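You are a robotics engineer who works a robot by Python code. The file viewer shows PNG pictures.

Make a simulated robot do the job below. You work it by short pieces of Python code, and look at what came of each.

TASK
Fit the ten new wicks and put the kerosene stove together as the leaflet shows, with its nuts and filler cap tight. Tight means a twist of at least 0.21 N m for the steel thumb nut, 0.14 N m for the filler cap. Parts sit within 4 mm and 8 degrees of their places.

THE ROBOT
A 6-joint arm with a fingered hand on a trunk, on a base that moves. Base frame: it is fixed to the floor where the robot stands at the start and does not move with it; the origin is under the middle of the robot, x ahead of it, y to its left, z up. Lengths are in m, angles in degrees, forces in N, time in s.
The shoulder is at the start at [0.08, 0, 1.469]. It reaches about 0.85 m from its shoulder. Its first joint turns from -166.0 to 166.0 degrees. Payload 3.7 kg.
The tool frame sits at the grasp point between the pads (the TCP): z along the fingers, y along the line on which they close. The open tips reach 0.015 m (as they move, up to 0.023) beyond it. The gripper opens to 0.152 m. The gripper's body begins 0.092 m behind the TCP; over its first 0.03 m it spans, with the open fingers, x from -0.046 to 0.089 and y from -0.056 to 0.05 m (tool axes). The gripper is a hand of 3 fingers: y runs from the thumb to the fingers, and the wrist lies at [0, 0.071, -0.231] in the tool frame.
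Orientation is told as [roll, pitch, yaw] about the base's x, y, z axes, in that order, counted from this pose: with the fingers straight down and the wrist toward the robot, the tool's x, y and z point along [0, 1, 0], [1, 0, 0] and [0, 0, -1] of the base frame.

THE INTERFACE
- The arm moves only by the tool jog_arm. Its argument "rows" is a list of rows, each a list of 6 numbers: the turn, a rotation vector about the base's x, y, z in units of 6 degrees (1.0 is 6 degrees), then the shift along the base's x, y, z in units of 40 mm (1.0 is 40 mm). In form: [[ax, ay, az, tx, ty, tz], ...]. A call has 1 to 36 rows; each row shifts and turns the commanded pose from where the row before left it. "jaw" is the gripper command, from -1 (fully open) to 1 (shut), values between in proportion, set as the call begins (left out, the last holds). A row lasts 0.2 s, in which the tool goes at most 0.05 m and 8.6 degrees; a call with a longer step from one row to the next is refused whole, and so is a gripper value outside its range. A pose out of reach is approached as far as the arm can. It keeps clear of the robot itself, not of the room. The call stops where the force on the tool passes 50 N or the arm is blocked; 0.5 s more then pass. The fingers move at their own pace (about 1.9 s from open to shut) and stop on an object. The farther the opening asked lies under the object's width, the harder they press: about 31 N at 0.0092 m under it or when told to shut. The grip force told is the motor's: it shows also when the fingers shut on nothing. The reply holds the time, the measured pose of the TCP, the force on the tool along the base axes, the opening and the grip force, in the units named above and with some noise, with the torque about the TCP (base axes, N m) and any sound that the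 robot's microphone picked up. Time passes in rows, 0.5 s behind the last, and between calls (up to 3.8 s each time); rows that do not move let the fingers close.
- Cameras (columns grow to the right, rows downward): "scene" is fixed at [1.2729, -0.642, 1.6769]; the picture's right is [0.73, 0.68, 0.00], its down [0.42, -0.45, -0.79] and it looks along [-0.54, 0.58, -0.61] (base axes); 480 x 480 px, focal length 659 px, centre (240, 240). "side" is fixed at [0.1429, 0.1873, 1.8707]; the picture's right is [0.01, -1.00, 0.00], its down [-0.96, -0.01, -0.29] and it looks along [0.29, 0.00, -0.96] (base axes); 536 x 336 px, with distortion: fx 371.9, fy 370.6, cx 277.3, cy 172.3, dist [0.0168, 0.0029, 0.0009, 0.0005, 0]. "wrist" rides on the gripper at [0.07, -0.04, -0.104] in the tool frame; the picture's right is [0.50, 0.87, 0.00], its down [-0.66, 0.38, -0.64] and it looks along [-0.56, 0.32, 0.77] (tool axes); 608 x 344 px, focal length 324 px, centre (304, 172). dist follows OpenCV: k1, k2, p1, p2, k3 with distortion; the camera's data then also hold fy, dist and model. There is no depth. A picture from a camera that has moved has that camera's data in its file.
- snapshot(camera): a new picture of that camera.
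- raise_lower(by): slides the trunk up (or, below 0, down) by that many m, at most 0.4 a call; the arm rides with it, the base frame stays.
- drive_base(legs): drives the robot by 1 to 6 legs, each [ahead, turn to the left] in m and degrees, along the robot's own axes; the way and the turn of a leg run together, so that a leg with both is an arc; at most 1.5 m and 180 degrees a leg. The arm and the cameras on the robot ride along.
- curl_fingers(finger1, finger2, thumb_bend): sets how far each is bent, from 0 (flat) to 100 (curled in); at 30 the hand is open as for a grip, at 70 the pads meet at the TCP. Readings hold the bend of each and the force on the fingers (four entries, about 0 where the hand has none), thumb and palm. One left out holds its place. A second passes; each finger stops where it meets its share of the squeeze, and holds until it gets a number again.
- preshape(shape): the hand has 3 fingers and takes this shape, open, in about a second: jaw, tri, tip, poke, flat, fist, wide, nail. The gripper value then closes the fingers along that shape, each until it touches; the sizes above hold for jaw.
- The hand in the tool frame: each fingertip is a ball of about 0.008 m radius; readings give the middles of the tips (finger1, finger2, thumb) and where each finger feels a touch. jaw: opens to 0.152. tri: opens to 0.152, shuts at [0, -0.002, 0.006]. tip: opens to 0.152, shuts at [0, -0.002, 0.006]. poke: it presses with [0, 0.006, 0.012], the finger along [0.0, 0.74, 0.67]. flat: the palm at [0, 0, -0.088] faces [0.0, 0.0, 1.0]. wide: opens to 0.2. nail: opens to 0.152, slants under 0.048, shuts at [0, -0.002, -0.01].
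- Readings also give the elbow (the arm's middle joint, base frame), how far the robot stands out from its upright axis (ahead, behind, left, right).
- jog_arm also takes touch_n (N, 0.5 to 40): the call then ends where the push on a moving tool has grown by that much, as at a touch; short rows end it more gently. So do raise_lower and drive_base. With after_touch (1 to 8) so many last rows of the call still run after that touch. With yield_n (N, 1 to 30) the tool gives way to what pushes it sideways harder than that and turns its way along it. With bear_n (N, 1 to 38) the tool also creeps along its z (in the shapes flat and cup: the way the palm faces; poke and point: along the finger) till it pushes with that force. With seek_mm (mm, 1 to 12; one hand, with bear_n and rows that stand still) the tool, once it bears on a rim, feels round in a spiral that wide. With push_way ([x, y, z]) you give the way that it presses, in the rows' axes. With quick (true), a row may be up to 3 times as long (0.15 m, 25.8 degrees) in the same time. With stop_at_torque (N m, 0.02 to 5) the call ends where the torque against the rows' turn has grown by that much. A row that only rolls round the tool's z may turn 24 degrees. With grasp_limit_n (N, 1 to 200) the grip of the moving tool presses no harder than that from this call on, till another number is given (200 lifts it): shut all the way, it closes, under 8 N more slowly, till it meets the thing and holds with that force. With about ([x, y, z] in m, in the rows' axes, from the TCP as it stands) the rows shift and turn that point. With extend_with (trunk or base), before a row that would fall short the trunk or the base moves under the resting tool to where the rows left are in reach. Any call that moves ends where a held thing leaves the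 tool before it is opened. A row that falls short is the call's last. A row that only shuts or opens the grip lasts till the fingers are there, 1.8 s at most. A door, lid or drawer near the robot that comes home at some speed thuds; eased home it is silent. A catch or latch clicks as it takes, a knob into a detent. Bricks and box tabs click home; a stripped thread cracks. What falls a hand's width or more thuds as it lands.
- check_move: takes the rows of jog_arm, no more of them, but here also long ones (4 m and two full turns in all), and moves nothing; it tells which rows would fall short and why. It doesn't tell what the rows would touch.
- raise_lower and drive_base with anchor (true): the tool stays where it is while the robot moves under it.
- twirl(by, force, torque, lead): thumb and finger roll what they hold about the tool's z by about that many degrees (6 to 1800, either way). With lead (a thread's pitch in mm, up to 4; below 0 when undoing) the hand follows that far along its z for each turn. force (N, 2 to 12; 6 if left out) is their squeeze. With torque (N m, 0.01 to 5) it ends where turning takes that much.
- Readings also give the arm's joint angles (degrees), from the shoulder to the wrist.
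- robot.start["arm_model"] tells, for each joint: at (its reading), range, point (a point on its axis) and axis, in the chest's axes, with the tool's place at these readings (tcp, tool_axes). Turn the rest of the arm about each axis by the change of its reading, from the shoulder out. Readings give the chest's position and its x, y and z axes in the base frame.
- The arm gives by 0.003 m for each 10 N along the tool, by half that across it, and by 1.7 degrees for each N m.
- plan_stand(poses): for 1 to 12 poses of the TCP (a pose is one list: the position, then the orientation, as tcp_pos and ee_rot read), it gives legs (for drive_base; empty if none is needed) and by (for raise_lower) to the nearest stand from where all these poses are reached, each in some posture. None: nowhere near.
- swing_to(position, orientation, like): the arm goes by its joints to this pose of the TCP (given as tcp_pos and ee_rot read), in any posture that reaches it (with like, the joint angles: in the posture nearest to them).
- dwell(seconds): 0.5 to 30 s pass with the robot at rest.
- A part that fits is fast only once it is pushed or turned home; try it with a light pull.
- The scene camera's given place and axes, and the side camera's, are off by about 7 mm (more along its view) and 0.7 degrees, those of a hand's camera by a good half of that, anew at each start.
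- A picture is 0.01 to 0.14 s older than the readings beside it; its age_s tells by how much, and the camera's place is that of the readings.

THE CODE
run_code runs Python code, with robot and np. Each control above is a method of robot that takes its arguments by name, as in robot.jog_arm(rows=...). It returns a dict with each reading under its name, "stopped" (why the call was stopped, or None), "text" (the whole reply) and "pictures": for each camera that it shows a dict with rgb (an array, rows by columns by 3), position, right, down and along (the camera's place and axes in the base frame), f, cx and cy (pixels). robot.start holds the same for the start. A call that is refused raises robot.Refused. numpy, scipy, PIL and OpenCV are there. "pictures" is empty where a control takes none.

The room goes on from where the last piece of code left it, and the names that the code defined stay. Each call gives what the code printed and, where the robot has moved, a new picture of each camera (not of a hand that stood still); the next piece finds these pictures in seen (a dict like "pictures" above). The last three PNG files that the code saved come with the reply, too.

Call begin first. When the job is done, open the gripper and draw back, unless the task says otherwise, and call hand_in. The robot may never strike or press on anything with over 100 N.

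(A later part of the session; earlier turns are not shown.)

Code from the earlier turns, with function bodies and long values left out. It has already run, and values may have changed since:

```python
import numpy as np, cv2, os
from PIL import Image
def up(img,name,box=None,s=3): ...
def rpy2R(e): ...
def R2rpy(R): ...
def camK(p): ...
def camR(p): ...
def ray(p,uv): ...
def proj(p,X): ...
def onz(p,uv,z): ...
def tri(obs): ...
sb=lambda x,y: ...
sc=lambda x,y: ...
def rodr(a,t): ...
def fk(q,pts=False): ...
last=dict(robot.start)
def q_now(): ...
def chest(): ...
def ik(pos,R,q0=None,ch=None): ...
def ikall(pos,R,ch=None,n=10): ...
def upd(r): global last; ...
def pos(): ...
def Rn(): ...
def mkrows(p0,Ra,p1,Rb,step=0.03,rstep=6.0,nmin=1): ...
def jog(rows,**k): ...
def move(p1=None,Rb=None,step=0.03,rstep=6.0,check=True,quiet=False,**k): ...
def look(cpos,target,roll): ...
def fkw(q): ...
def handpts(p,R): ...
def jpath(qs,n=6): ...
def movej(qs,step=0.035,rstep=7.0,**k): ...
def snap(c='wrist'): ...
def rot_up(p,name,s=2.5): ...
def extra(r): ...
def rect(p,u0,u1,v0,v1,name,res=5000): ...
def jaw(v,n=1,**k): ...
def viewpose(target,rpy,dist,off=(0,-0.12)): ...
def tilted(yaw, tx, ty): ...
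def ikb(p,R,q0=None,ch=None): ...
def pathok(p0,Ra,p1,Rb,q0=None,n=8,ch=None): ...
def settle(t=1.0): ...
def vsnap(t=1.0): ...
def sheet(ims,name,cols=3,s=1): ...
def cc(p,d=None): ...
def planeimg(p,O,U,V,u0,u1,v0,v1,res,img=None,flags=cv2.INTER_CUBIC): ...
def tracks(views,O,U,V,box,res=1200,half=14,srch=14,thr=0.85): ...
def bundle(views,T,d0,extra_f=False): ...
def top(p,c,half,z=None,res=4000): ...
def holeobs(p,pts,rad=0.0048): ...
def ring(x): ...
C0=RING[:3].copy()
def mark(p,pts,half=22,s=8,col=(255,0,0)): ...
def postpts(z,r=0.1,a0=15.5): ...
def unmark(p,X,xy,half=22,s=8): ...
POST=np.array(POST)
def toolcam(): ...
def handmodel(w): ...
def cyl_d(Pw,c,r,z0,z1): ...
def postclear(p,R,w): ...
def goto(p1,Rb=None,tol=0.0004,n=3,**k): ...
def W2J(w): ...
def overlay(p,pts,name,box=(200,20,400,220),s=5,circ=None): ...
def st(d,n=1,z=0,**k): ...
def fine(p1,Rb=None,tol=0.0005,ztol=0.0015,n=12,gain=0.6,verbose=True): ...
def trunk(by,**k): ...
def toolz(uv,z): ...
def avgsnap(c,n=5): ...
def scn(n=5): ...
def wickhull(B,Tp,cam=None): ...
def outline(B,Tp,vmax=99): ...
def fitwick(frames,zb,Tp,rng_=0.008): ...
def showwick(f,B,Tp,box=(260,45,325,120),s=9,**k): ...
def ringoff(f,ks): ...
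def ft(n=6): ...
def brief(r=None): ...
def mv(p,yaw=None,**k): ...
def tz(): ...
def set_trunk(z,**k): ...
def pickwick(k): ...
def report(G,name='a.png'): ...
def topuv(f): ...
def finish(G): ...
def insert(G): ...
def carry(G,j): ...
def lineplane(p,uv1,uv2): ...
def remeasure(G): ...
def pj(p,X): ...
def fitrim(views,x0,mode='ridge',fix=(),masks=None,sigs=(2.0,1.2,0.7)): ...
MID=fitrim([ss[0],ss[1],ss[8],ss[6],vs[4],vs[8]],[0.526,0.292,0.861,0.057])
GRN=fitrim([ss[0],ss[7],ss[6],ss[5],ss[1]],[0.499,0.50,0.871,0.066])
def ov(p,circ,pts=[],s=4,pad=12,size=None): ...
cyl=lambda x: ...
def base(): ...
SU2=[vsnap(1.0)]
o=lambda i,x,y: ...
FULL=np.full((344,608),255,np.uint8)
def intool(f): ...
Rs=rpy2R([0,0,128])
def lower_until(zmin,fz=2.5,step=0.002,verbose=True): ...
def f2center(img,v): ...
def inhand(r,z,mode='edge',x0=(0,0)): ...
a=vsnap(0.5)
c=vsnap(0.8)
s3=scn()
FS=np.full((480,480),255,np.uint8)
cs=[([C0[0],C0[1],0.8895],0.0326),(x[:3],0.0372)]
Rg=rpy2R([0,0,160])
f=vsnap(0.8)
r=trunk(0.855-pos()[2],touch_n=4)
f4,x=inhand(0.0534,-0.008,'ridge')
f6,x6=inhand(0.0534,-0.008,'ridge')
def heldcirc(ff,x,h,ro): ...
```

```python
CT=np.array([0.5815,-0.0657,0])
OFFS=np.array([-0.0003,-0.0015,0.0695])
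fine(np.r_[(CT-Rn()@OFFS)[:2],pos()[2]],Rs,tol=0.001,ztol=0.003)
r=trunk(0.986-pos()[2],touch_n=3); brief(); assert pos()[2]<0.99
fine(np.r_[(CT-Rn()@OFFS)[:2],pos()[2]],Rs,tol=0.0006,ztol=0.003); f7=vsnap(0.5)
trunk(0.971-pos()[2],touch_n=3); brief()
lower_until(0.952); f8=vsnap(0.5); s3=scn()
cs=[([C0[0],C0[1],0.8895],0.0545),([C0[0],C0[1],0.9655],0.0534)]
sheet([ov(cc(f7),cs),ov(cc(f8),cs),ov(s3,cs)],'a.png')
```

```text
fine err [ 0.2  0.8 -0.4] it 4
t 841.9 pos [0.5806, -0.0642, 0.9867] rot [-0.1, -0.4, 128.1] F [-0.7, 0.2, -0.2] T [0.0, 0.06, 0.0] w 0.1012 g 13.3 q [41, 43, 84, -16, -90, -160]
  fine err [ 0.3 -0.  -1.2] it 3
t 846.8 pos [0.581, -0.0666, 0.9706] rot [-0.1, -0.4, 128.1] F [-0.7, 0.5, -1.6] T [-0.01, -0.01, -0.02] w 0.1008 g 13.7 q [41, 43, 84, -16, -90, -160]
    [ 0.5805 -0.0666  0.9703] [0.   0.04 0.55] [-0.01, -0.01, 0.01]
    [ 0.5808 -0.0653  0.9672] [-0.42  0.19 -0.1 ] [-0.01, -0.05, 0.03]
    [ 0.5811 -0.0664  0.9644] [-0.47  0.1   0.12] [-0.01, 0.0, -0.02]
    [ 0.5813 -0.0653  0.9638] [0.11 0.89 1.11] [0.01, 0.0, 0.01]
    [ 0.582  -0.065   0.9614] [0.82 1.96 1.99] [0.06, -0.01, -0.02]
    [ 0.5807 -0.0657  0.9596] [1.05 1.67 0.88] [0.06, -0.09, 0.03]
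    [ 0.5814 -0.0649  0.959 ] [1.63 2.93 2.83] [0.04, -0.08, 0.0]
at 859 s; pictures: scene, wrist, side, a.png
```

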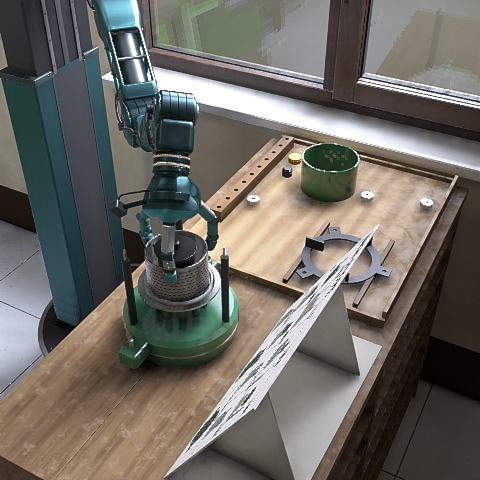

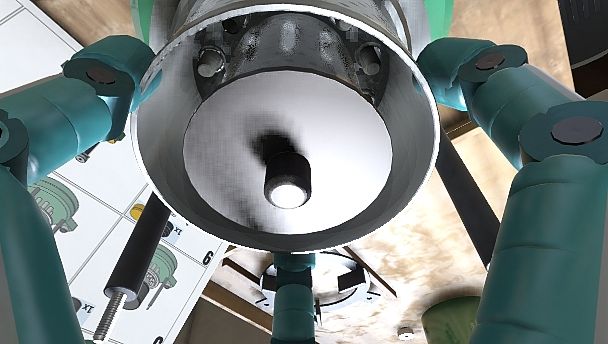

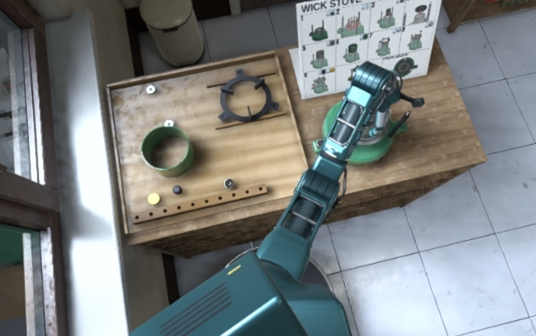

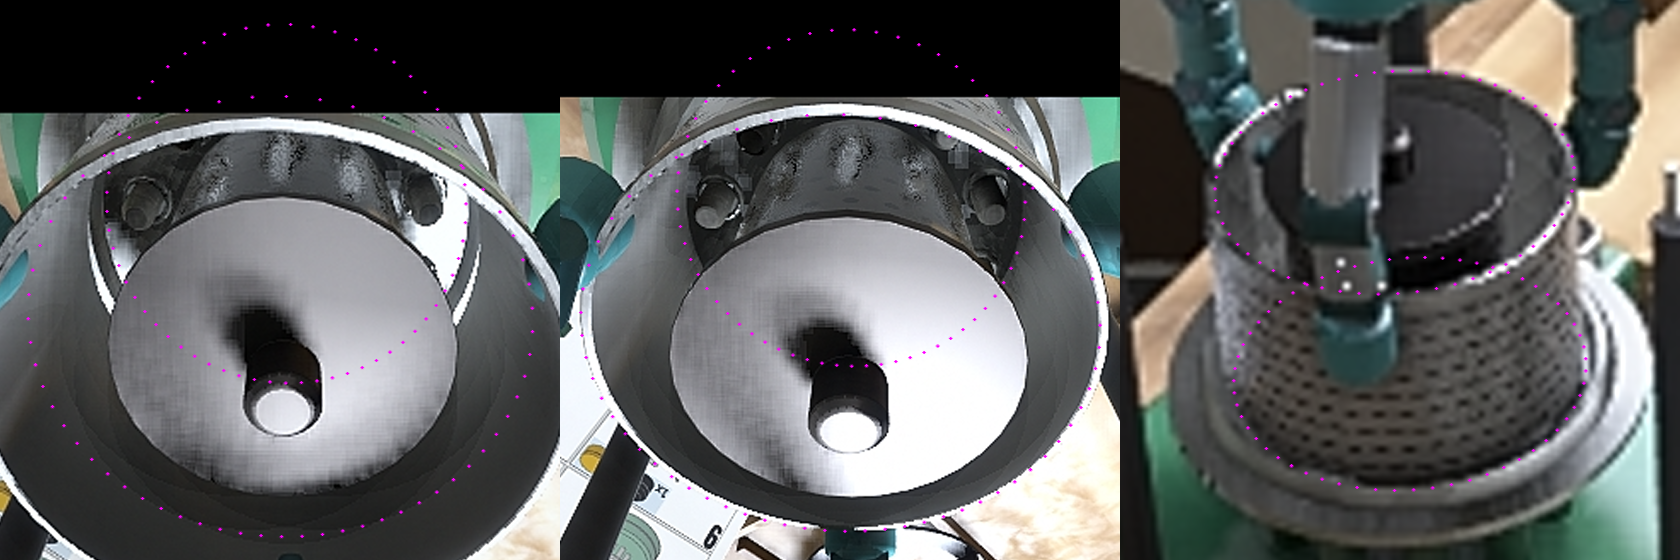

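```python
st([0.0006,0.0012,-0.0005],1,3); brief()
st([0,0,-0.001],1,3); brief()
jaw(W2J(0.128),2); brief(); a=vsnap(0.5); trunk(0.06); b=vsnap(0.5)
mv([pos()[0],pos()[1],1.06]); jaw(-1,1); mv([0.555,-0.11,1.06],122); c=vsnap(0.8); s3=scn()
x=fitrim([cc(a),cc(b),cc(c),s3],[C0[0],C0[1],0.9655,0.0534],fix=(3,),masks=[FULL,FULL,FULL,FS],sigs=(1.5,0.8)); print(x,x[:2]-C0[:2])
cs=[([C0[0],C0[1],0.8895],0.0545),(x[:3],0.0534)]
sheet([ov(cc(b),cs),ov(cc(c),cs),ov(s3,cs)],'a.png')
```

```text
t 860.0 pos [0.5816, -0.0645, 0.9586] rot [-0.1, -0.1, 127.9] F [0.94, 1.63, 1.56] T [-0.02, -0.09, -0.02] w 0.1005 g 14.3 q [41, 43, 84, -16, -90, -160]
t 861.4 pos [0.5816, -0.0644, 0.9585] rot [-0.1, 0.0, 127.9] F [0.91, 1.26, 3.88] T [-0.02, -0.06, -0.03] w 0.1007 g 13.7 q [41, 43, 84, -16, -90, -160]
t 863.9 pos [0.5817, -0.0645, 0.9586] rot [-0.1, 0.0, 127.9] F [0.21, 0.31, 0.39] T [-0.01, -0.03, 0.0] w 0.126 g 0.0 q [41, 43, 84, -16, -90, -160]
[ 0.5816 -0.0653  0.9654  0.0534] [-0.  0.]
at 870 s; pictures: scene, wrist, side, a.png
```

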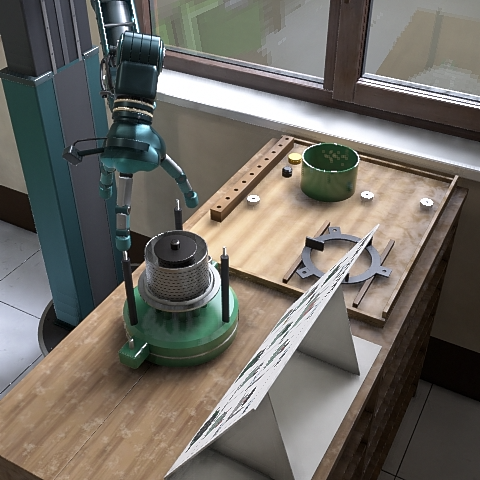

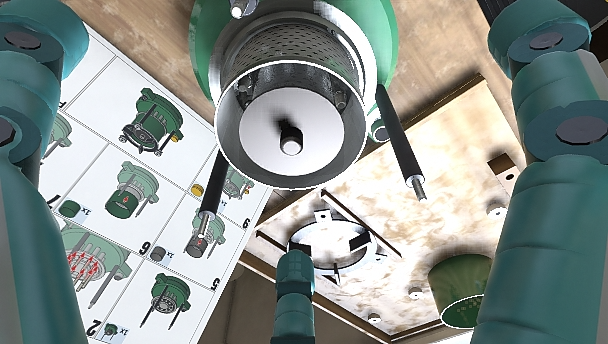

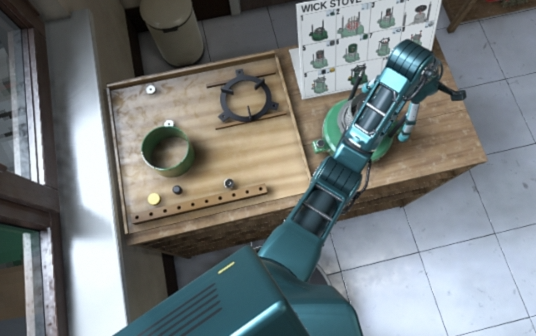

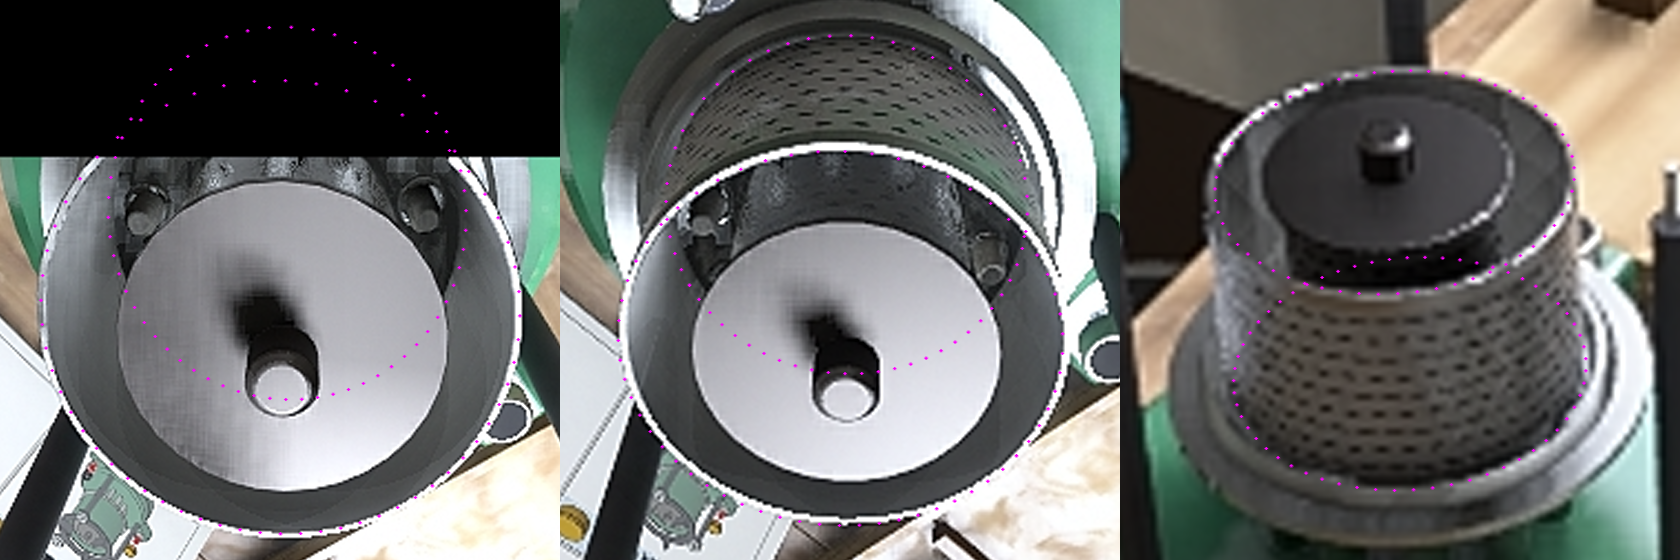

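```python
mv([0.54,0.10,1.07],142); mv([0.52,0.38,1.0],175)
upd(robot.preshape(shape='wide')); print(last['gripper_width'],last['fingertips'])
for v in (-0.85,-0.7,-0.62):
    jaw(v,1); print(v,last['gripper_width'],last['fingertips'])
Rg=rpy2R([0,0,190]); mv([GRN[0],GRN[1],0.97],Rg); set_trunk(1.34); mv([GRN[0],GRN[1],0.91],Rg); fine([GRN[0],GRN[1],pos()[2]],Rg,tol=0.0008,ztol=0.003); f=vsnap(0.8); brief()
x=fitrim([cc(f)],GRN,fix=(2,3),masks=[FULL],sigs=(2,1));print(x-GRN)
overlay(cc(f),[],'b.png',box=(100,0,500,280),s=3,circ=cyl(GRN));
```

```text
0.1967 [[0.0933, 0.0538, -0.0096], [-0.0943, 0.0544, -0.0082], [0.0, -0.1084, -0.0114]]
-0.85 0.1852 [[0.0862, 0.0501, -0.0036], [-0.0859, 0.0492, -0.0036], [0.0002, -0.1, -0.0046]]
-0.7 0.1573 [[0.0779, 0.045, 0.0018], [-0.0781, 0.0457, 0.0036], [0.0004, -0.0912, 0.0019]]
-0.62 0.1648 [[0.077, 0.045, 0.0031], [-0.0776, 0.0435, 0.0031], [-0.0002, -0.0891, 0.0033]]
  fine err [-0.6  0.3 -0.1] it 1
t 882.9 pos [0.5001, 0.5012, 0.9116] rot [0.0, 0.3, -169.8] F [-0.16, -0.09, 0.17] T [-0.02, 0.01, -0.01] w 0.1647 g 0.1 q [-26, 26, 91, -19, -82, -154]
[-0.0005  0.0006  0.      0.    ]
at 883 s; pictures: scene, wrist, side, b.png
```

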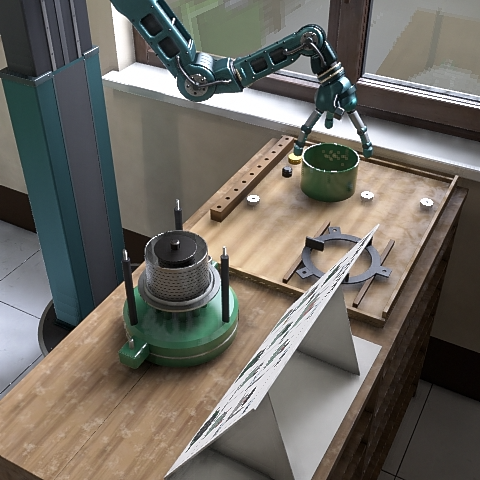

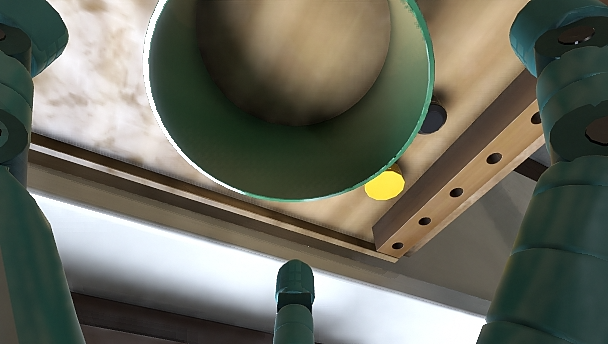

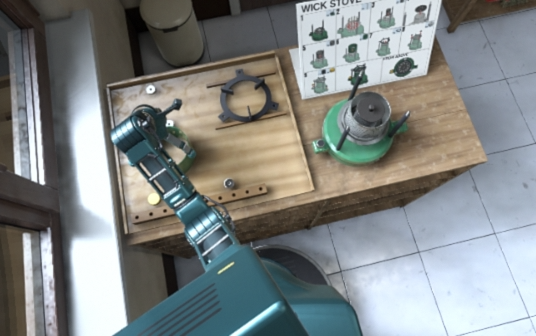

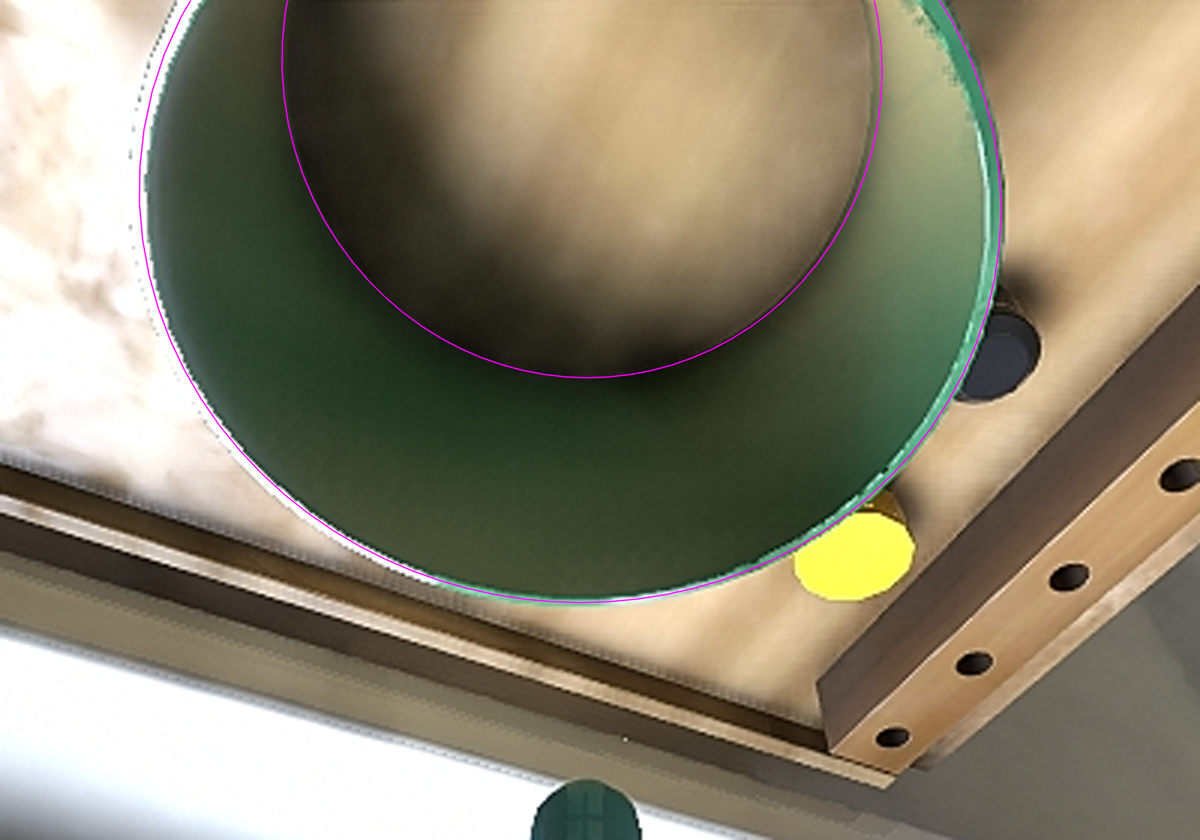

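```python
r=trunk(0.865-pos()[2],touch_n=4); brief(); assert not r['stopped']
jaw(1-2*0.144/0.2,1); jaw(1,3,grasp_limit_n=16); brief(); print(last['fingertips'],last['finger forces'],last.get('touch')); zg=pos()[2]
trunk(0.03); f4,x=inhand(0.066,-0.007,'ridge'); brief()
assert last['gripper_width']>0.11 and abs(x[2]+0.007)<0.006
trunk(1.39-tz()); mv([0.52,0.42,1.02],178,step=0.02); mv([0.55,0.25,1.08],156,step=0.025); mv([0.58,0.12,1.12],143,step=0.025); mv([C0[0],C0[1],1.12],Rs,step=0.025); f5,x5=inhand(0.066,-0.007,'ridge')
mv([C0[0],C0[1],1.075],Rs,step=0.02); f6,x6=inhand(0.066,-0.007,'ridge'); brief();print(last['fingertips'],last.get('touch'))
sheet([overlay(intool(ff),[],None,box=(90,0,510,320),s=2,circ=[(xx[:3],xx[3]),(xx[:3]+[0,0,0.086],0.065)]) for ff,xx in ((f4,x),(f6,x6))],'a.png',2)
```

```text
t 886.5 pos [0.5004, 0.5009, 0.8645] rot [0.0, 0.3, -169.8] F [-0.4, -0.7, 0.1] T [0.02, 0.0, 0.01] w 0.1647 g 0.1 q [-26, 26, 91, -19, -81, -153]
t 889.4 pos [0.5004, 0.5008, 0.8646] rot [0.0, 0.3, -169.8] F [0.08, 0.06, 0.2] T [0.02, 0.05, 0.02] w 0.1287 g 16.0 q [-26, 26, 91, -19, -81, -153]
[[0.0591, 0.0353, 0.0067], [-0.062, 0.0363, 0.0063], [-0.0001, -0.076, 0.0058]] [13.4, 13.5, 0.0, 0.0, 14.1, 0.1] [[0.0553, 0.0323, 0.0058], [-0.057, 0.0321, 0.0068], [-0.0012, -0.0705, 0.0002]]
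inhand [ 0.0012  0.0023 -0.0074  0.066 ] 0.1276 [14.2, 14.4, 0.0, 0.0, 16.3, 0.0]
t 891.0 pos [0.5001, 0.5018, 0.8949] rot [0.0, 0.3, -169.8] F [-0.34, 0.23, -1.44] T [-0.02, 0.04, -0.02] w 0.1276 g 16.4 q [-26, 26, 91, -19, -82, -153]
inhand [-0.0024 -0.0021 -0.0043  0.066 ] 0.128 [13.8, 14.7, 0.0, 0.0, 14.5, 0.0]
inhand [-0.0024 -0.0021 -0.0042  0.066 ] 0.128 [14.0, 14.7, 0.1, 0.0, 14.5, 0.0]
t 902.5 pos [0.5804, -0.0647, 1.0743] rot [-0.1, 0.0, 127.8] F [0.04, -0.06, -1.56] T [-0.01, 0.03, 0.02] w 0.128 g 15.7 q [41, 44, 85, -16, -92, -160]
[[0.06, 0.0342, 0.0068], [-0.0615, 0.0366, 0.0069], [-0.0001, -0.0762, 0.007]] [[0.055, 0.0325, 0.0074], [-0.0566, 0.0322, 0.0069], [-0.0013, -0.0702, -0.0024]]
at 902 s; pictures: scene, wrist, side, a.png
```

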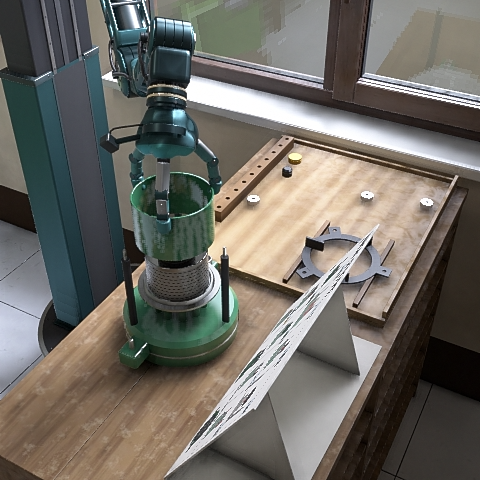

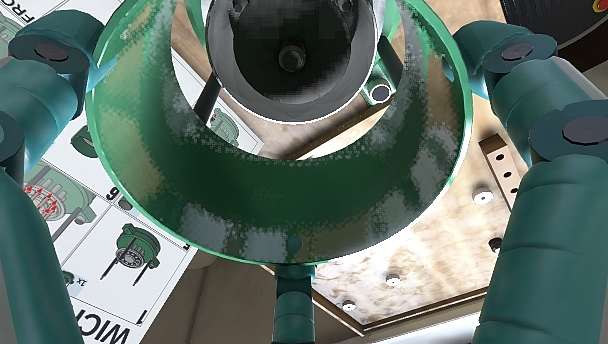

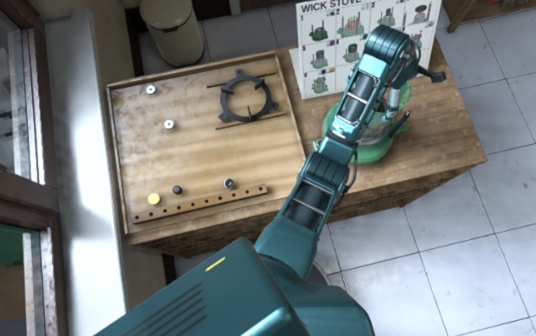

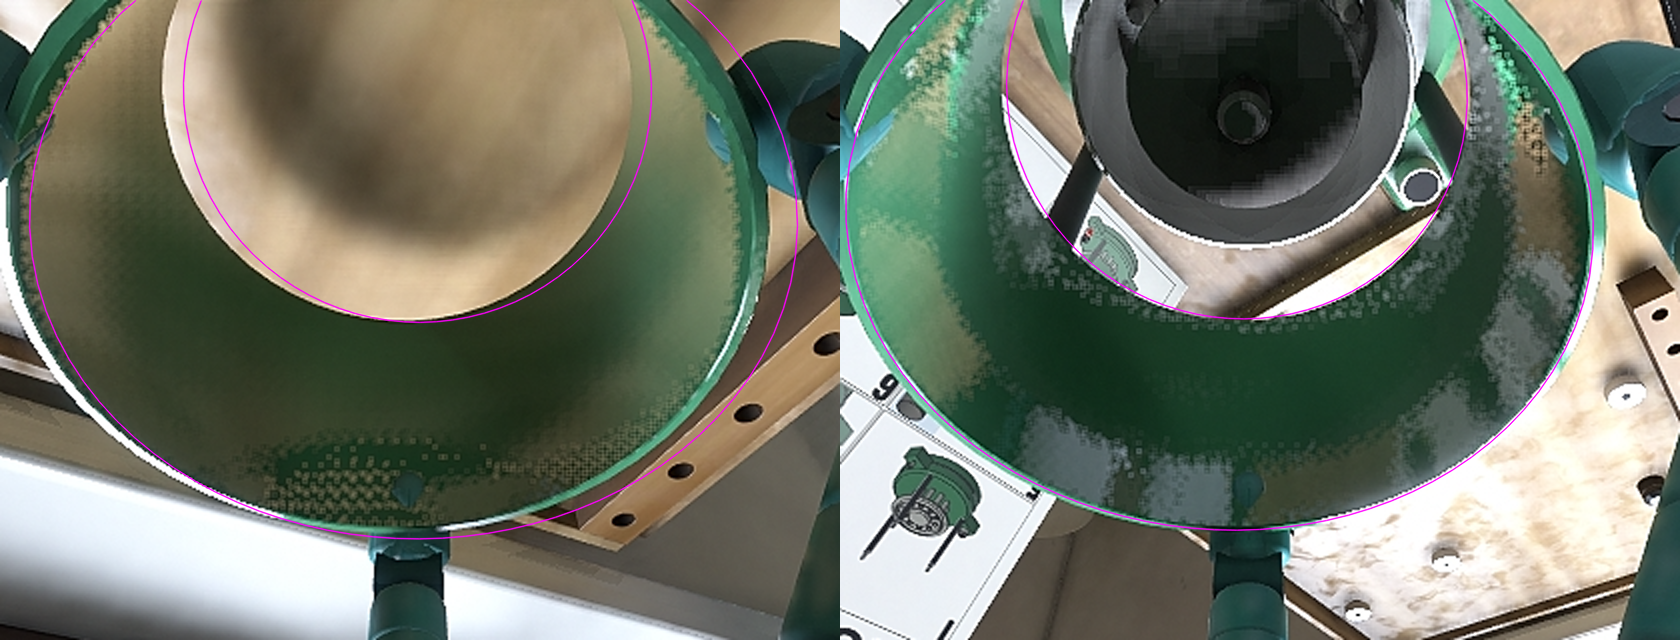

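```python
for ff in (f4,f5,f6): print(fitrim([intool(ff)],[-0.002,-0.003,0.080,0.065],'edge',fix=(2,3),masks=[FULL],sigs=(1.5,0.8)),fitrim([intool(ff)],[-0.002,-0.003,0.080,0.065],'edge',fix=(2,),masks=[FULL],sigs=(1.5,0.8)))
xb=fitrim([intool(f6)],[-0.002,-0.003,0.080,0.065],'edge',fix=(2,3),masks=[FULL],sigs=(1.5,0.8))
OFFS=xb[:3].copy(); CT=np.array([0.5818,-0.0652,0])
fine(np.r_[(CT-Rn()@OFFS)[:2],pos()[2]],Rs,tol=0.001,ztol=0.003)
r=trunk(0.99-pos()[2],touch_n=3); brief(); assert pos()[2]<0.995
fine(np.r_[(CT-Rn()@OFFS)[:2],pos()[2]],Rs,tol=0.0006,ztol=0.003); f7=vsnap(0.5)
trunk(0.981-pos()[2],touch_n=3); brief()
lower_until(0.962); f8=vsnap(0.5); s3=scn()
cs=[([C0[0],C0[1],0.8895],0.067),([C0[0],C0[1],0.9755],0.066)]
sheet([ov(cc(f7),cs),ov(cc(f8),cs),ov(s3,cs)],'a.png')
```

```text
[-0.0021 -0.0025  0.08    0.065 ] [-0.0016 -0.0025  0.08    0.0655]
[-0.002  -0.0025  0.08    0.065 ] [-0.0016 -0.0027  0.08    0.0654]
[-0.002  -0.0027  0.08    0.065 ] [-0.0017 -0.0028  0.08    0.0653]
  fine err [-0.4  0.4  0.1] it 2
t 910.4 pos [0.5785, -0.0626, 0.9895] rot [-0.1, 0.0, 127.8] F [-0.3, -0.9, -1.8] T [-0.02, 0.0, -0.02] w 0.1274 g 16.1 q [41, 43, 86, -16, -92, -160]
  fine err [-0.5 -0.  -0.5] it 2
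t 914.0 pos [0.5788, -0.0648, 0.9809] rot [-0.1, 0.0, 127.8] F [-0.4, -0.3, -2.4] T [-0.02, 0.02, 0.02] w 0.1271 g 16.4 q [41, 43, 86, -16, -92, -160]
    [ 0.5776 -0.0637  0.9781] [ 0.54 -0.13  0.13] [-0.02, 0.03, -0.04]
    [ 0.5785 -0.0649  0.9778] [0.57 0.02 0.3 ] [-0.02, -0.02, -0.01]
    [ 0.5769 -0.0639  0.9754] [ 0.2  -0.34  0.26] [0.02, 0.04, -0.02]
    [ 0.5774 -0.0635  0.9742] [0.3  0.07 0.28] [0.01, 0.04, -0.01]
    [ 0.5791 -0.0652  0.9705] [0.51 0.58 0.19] [0.04, -0.02, -0.03]
    [ 0.579  -0.0641  0.9696] [ 0.72 -0.26  0.78] [0.03, 0.04, -0.01]
    [ 0.579  -0.064   0.9693] [ 0.78 -0.19  4.14] [0.04, 0.08, 0.02]
at 926 s; pictures: scene, wrist, side, a.png
```

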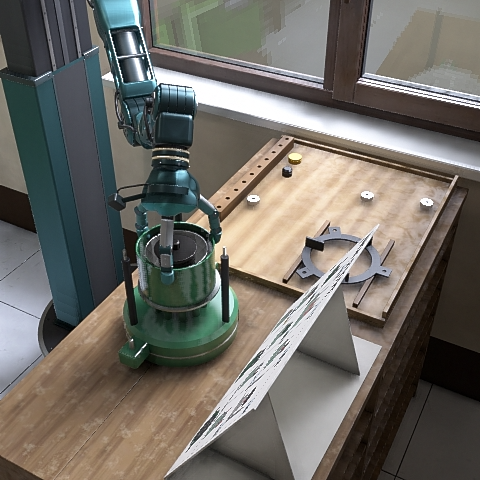

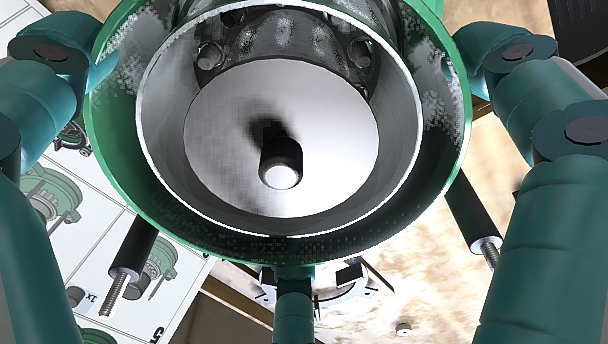

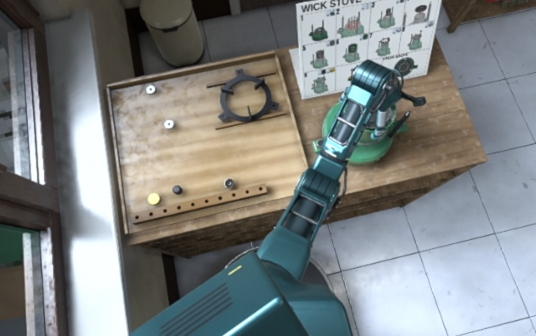

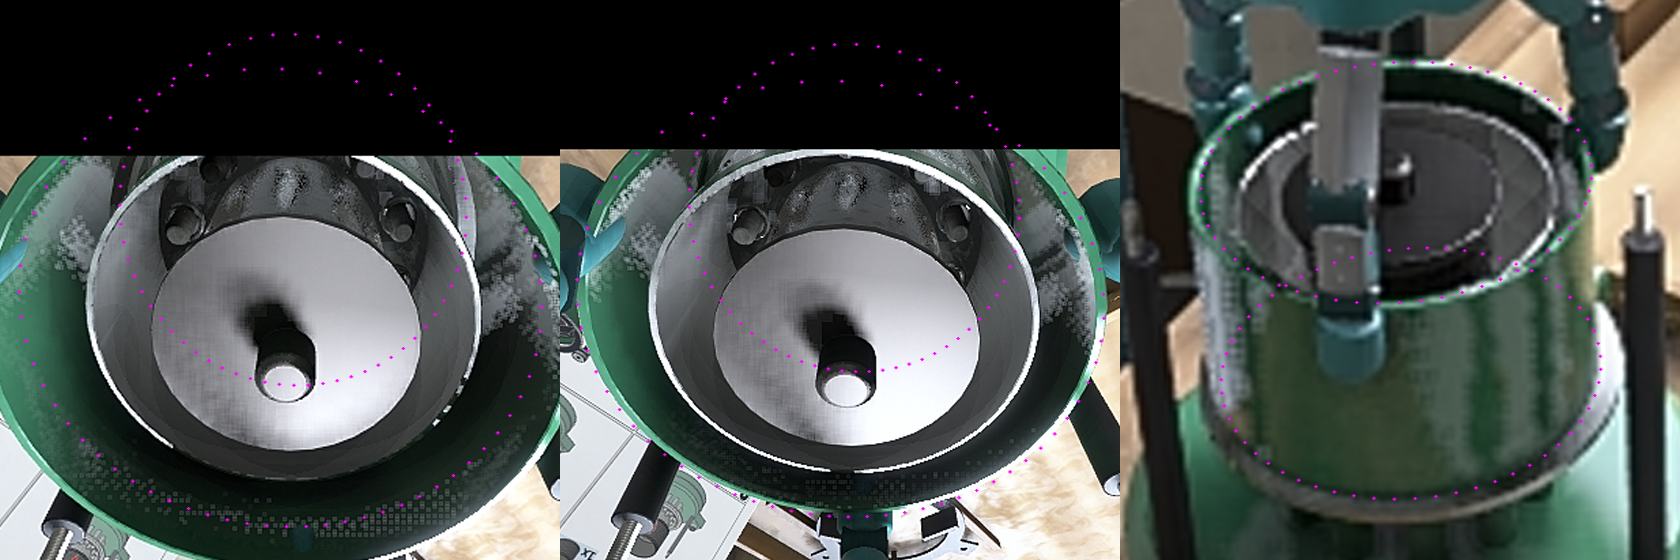

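```python
jaw(1-2*0.158/0.2,2); brief(); a=vsnap(0.5); trunk(0.06); b=vsnap(0.5)
mv([pos()[0],pos()[1],1.07]); mv([0.555,-0.11,1.07],122); c=vsnap(0.8); s3=scn()
x=fitrim([cc(b),cc(c),s3],[C0[0],C0[1],0.9755,0.066],fix=(3,),masks=[FULL,FULL,FS],sigs=(1.5,0.8)); print(x,x[:2]-C0[:2])
cs=[([C0[0],C0[1],0.8895],0.067),(x[:3],0.066)]
sheet([ov(cc(b),cs),ov(cc(c),cs),ov(s3,cs)],'a.png')
s2v=[cc(p) for p in SU2]
bq=lambda x,y:(170+(x+.5)/4-.5,(y+.5)/4-.5)
RH=[]
for a_,b_ in [((801,30),(592,78)),((147,431),(211,590)),((740,832),(821,792))]:
    X_,e=tri([(s2v[5],bq(*a_)),(s2v[6],bq(*b_))]);RH.append(X_);print(X_,e)
RH=np.array(RH);RC=RH.mean(0);print(RC,[(np.hypot(*(h-RC)[:2]).round(4),np.degrees(np.arctan2(*(h-RC)[1::-1])).round(1)) for h in RH])
for nm,a_,b_ in [('fin tip top',(727,487),(667,550)),('fin outer top',(940,495),(866,512)),('strip end',(878,978),(995,882)),('strip2',(228,897),(440,905))]: print(nm,tri([(s2v[5],bq(*a_)),(s2v[6],bq(*b_))]))
print(fitrim(s2v[5:7],np.r_[RC,0.082],'edge',sigs=(1.5,0.8)),fitrim(s2v[5:7],np.r_[RC,0.065],'edge',sigs=(1.5,0.8)))
Image.fromarray(top(s2v[5],RC,0.13,res=3500)).save('b.png')
```

```text
t 927.9 pos [0.5791, -0.0641, 0.9692] rot [0.0, 0.0, 127.7] F [0.07, 0.17, 0.51] T [-0.02, 0.04, -0.02] w 0.156 g 0.1 q [41, 43, 85, -16, -92, -160]
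[ 0.5812 -0.0672  0.9752  0.066 ] [-0.0004 -0.0018]
[0.6707 0.1919 0.7995] [0.0004, 0.0004]
[0.7903 0.307  0.7968] [0.0001, 0.0001]
[0.631  0.3521 0.798 ] [0.0005, 0.0005]
[0.6974 0.2837 0.7981] [(np.float64(0.0955), np.float64(-106.2)), (np.float64(0.0959), np.float64(14.1)), (np.float64(0.0953), np.float64(134.1))]
fin tip top (array([0.6565, 0.2764, 0.8224]), [0.0008, 0.0008])
fin outer top (array([0.6179, 0.2663, 0.8227]), [0.0004, 0.0004])
strip end (array([0.5906, 0.3756, 0.7953]), [0.0004, 0.0004])
strip2 (array([0.7514, 0.4237, 0.7822]), [0.0001, 0.0001])
[0.6967 0.2837 0.8005 0.0824] [0.6974 0.2839 0.7983 0.0649]
at 933 s; pictures: scene, wrist, side, a.png, b.png
```

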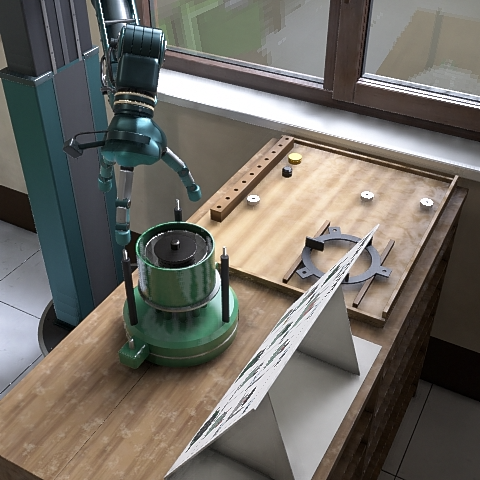

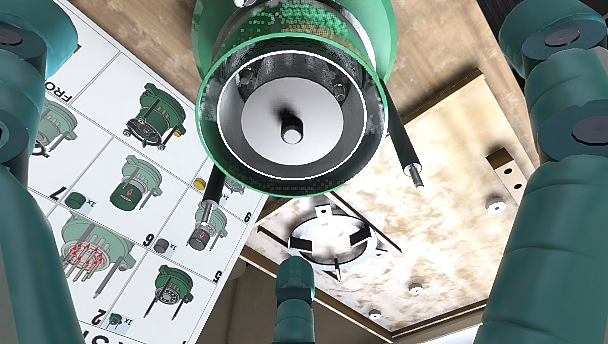

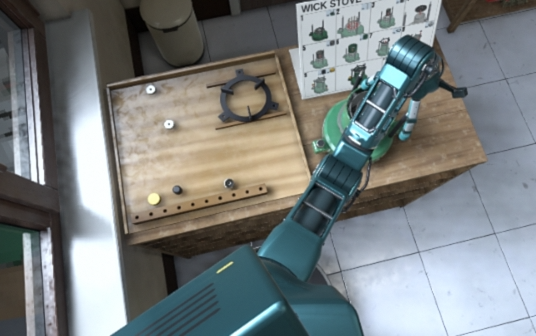

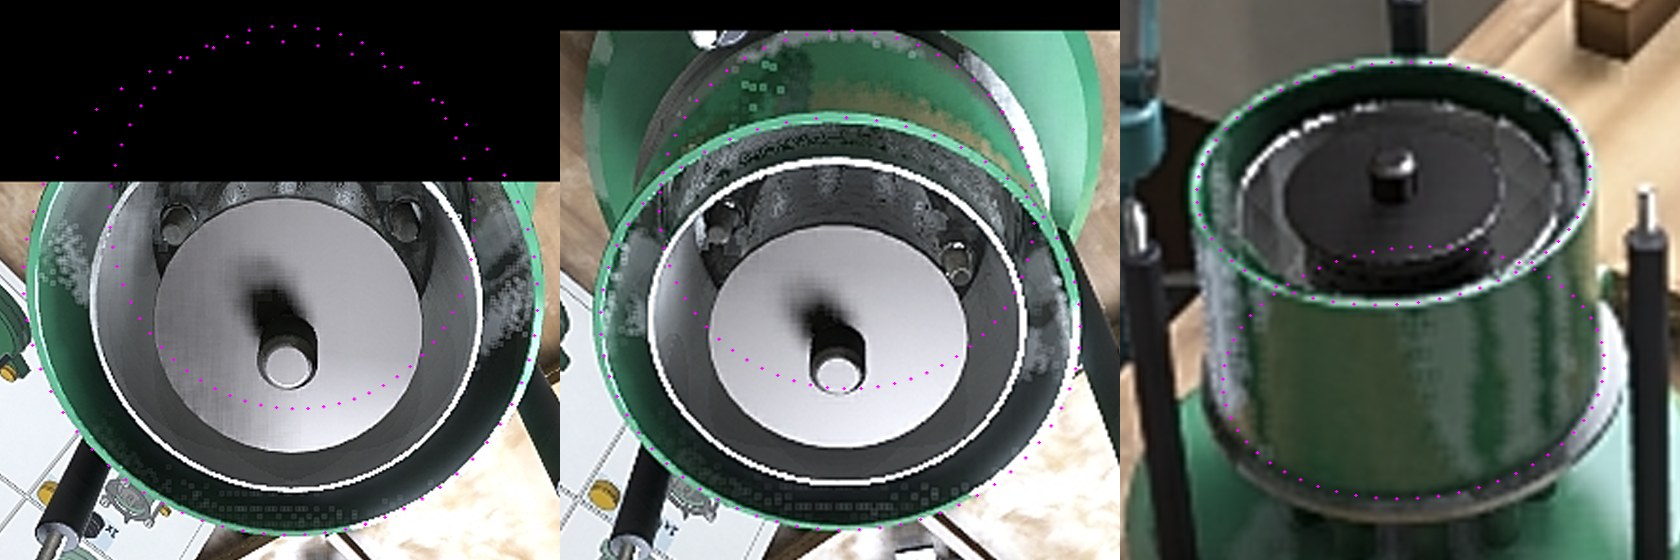

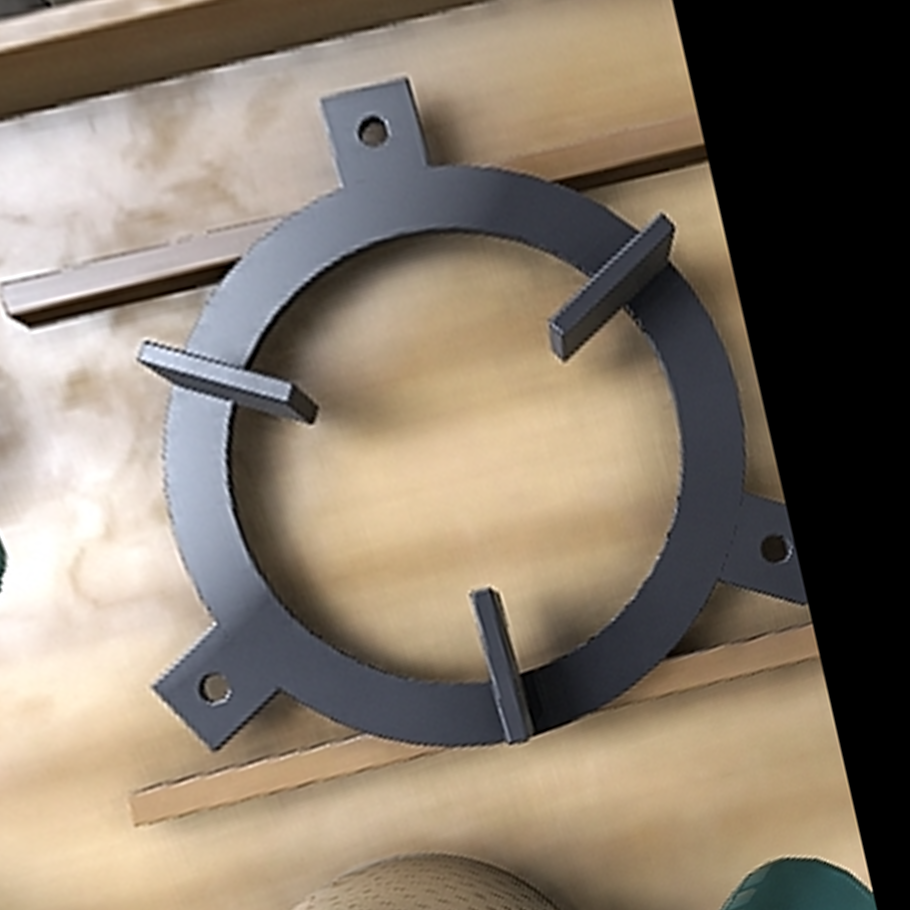

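```python
RC=np.array([0.6972,0.2838,0.7985])
for tzz in (1.36,1.30):
    cp,cR=chest()
    for zz in (1.06,1.01): print(tzz,zz,ikb(np.r_[C0[:2],zz],rpy2R([0,0,135.4]),None,(np.r_[cp[:2],tzz],cR)))
mv([0.58,0.10,1.07],135); Rg=rpy2R([0,0,134.1]); mv([0.63,0.25,1.02],Rg); jaw(-0.9,1); print(last['gripper_width'],last['fingertips'])
trunk(-0.05); mv([0.67,0.28,0.96],Rg); trunk(1.27-tz()); mv([RC[0],RC[1],0.885],Rg); f0=vsnap(0.5); trunk(-0.03); fine([RC[0],RC[1],pos()[2]],Rg,tol=0.0008,ztol=0.003); f=vsnap(0.8); brief()
def ringpts(c,a,z=None):
    return [np.array([c[0]+0.0955*np.cos(np.radians(a+k)),c[1]+0.0955*np.sin(np.radians(a+k)),c[2]]) for k in (0,120,240)]
def ringcs(c,a): return [(c,0.0824),(c,0.065)]+[(h,0.0042) for h in ringpts(c,a)]
fins=lambda c,a:[np.array([c[0]+r*np.cos(np.radians(a+k)),c[1]+r*np.sin(np.radians(a+k)),c[2]+0.024]) for k in (60,180,300) for r in (0.041,0.081)]
overlay(cc(f),fins(RC,14.1),'b.png',box=(0,0,608,344),s=3,circ=ringcs(RC,14.1));
```

```text
1.36 1.06 (array([  41.6447,   45.1411,   86.118 ,  -10.9513,  -92.4959, -167.252 ]), 5.7516188867818815e-11)
1.36 1.01 (array([  41.6497,   40.7448,   82.9559,  -10.979 ,  -85.0741, -165.8194]), 8.424959052657542e-12)
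1.3 1.06 (array([  41.6388,   51.5256,   87.6844,  -11.1258, -100.3011, -168.7778]), 6.603608523640374e-10)
1.3 1.01 (array([  41.6437,   46.1272,   86.5454,  -10.9669,  -93.8837, -167.5202]), 8.108208379920255e-11)
0.1894 [[0.09, 0.0525, -0.0056], [-0.0889, 0.0519, -0.005], [-0.0005, -0.1045, -0.0076]]
  fine err [-0.7  0.2 -0.2] it 2
t 944.7 pos [0.6965, 0.284, 0.8551] rot [0.1, -0.1, 134.2] F [0.02, 0.0, -0.07] T [0.01, 0.04, 0.0] w 0.1895 g 0.1 q [1, 54, 46, -34, -79, -121]
at 945 s; pictures: scene, wrist, side, b.png
```

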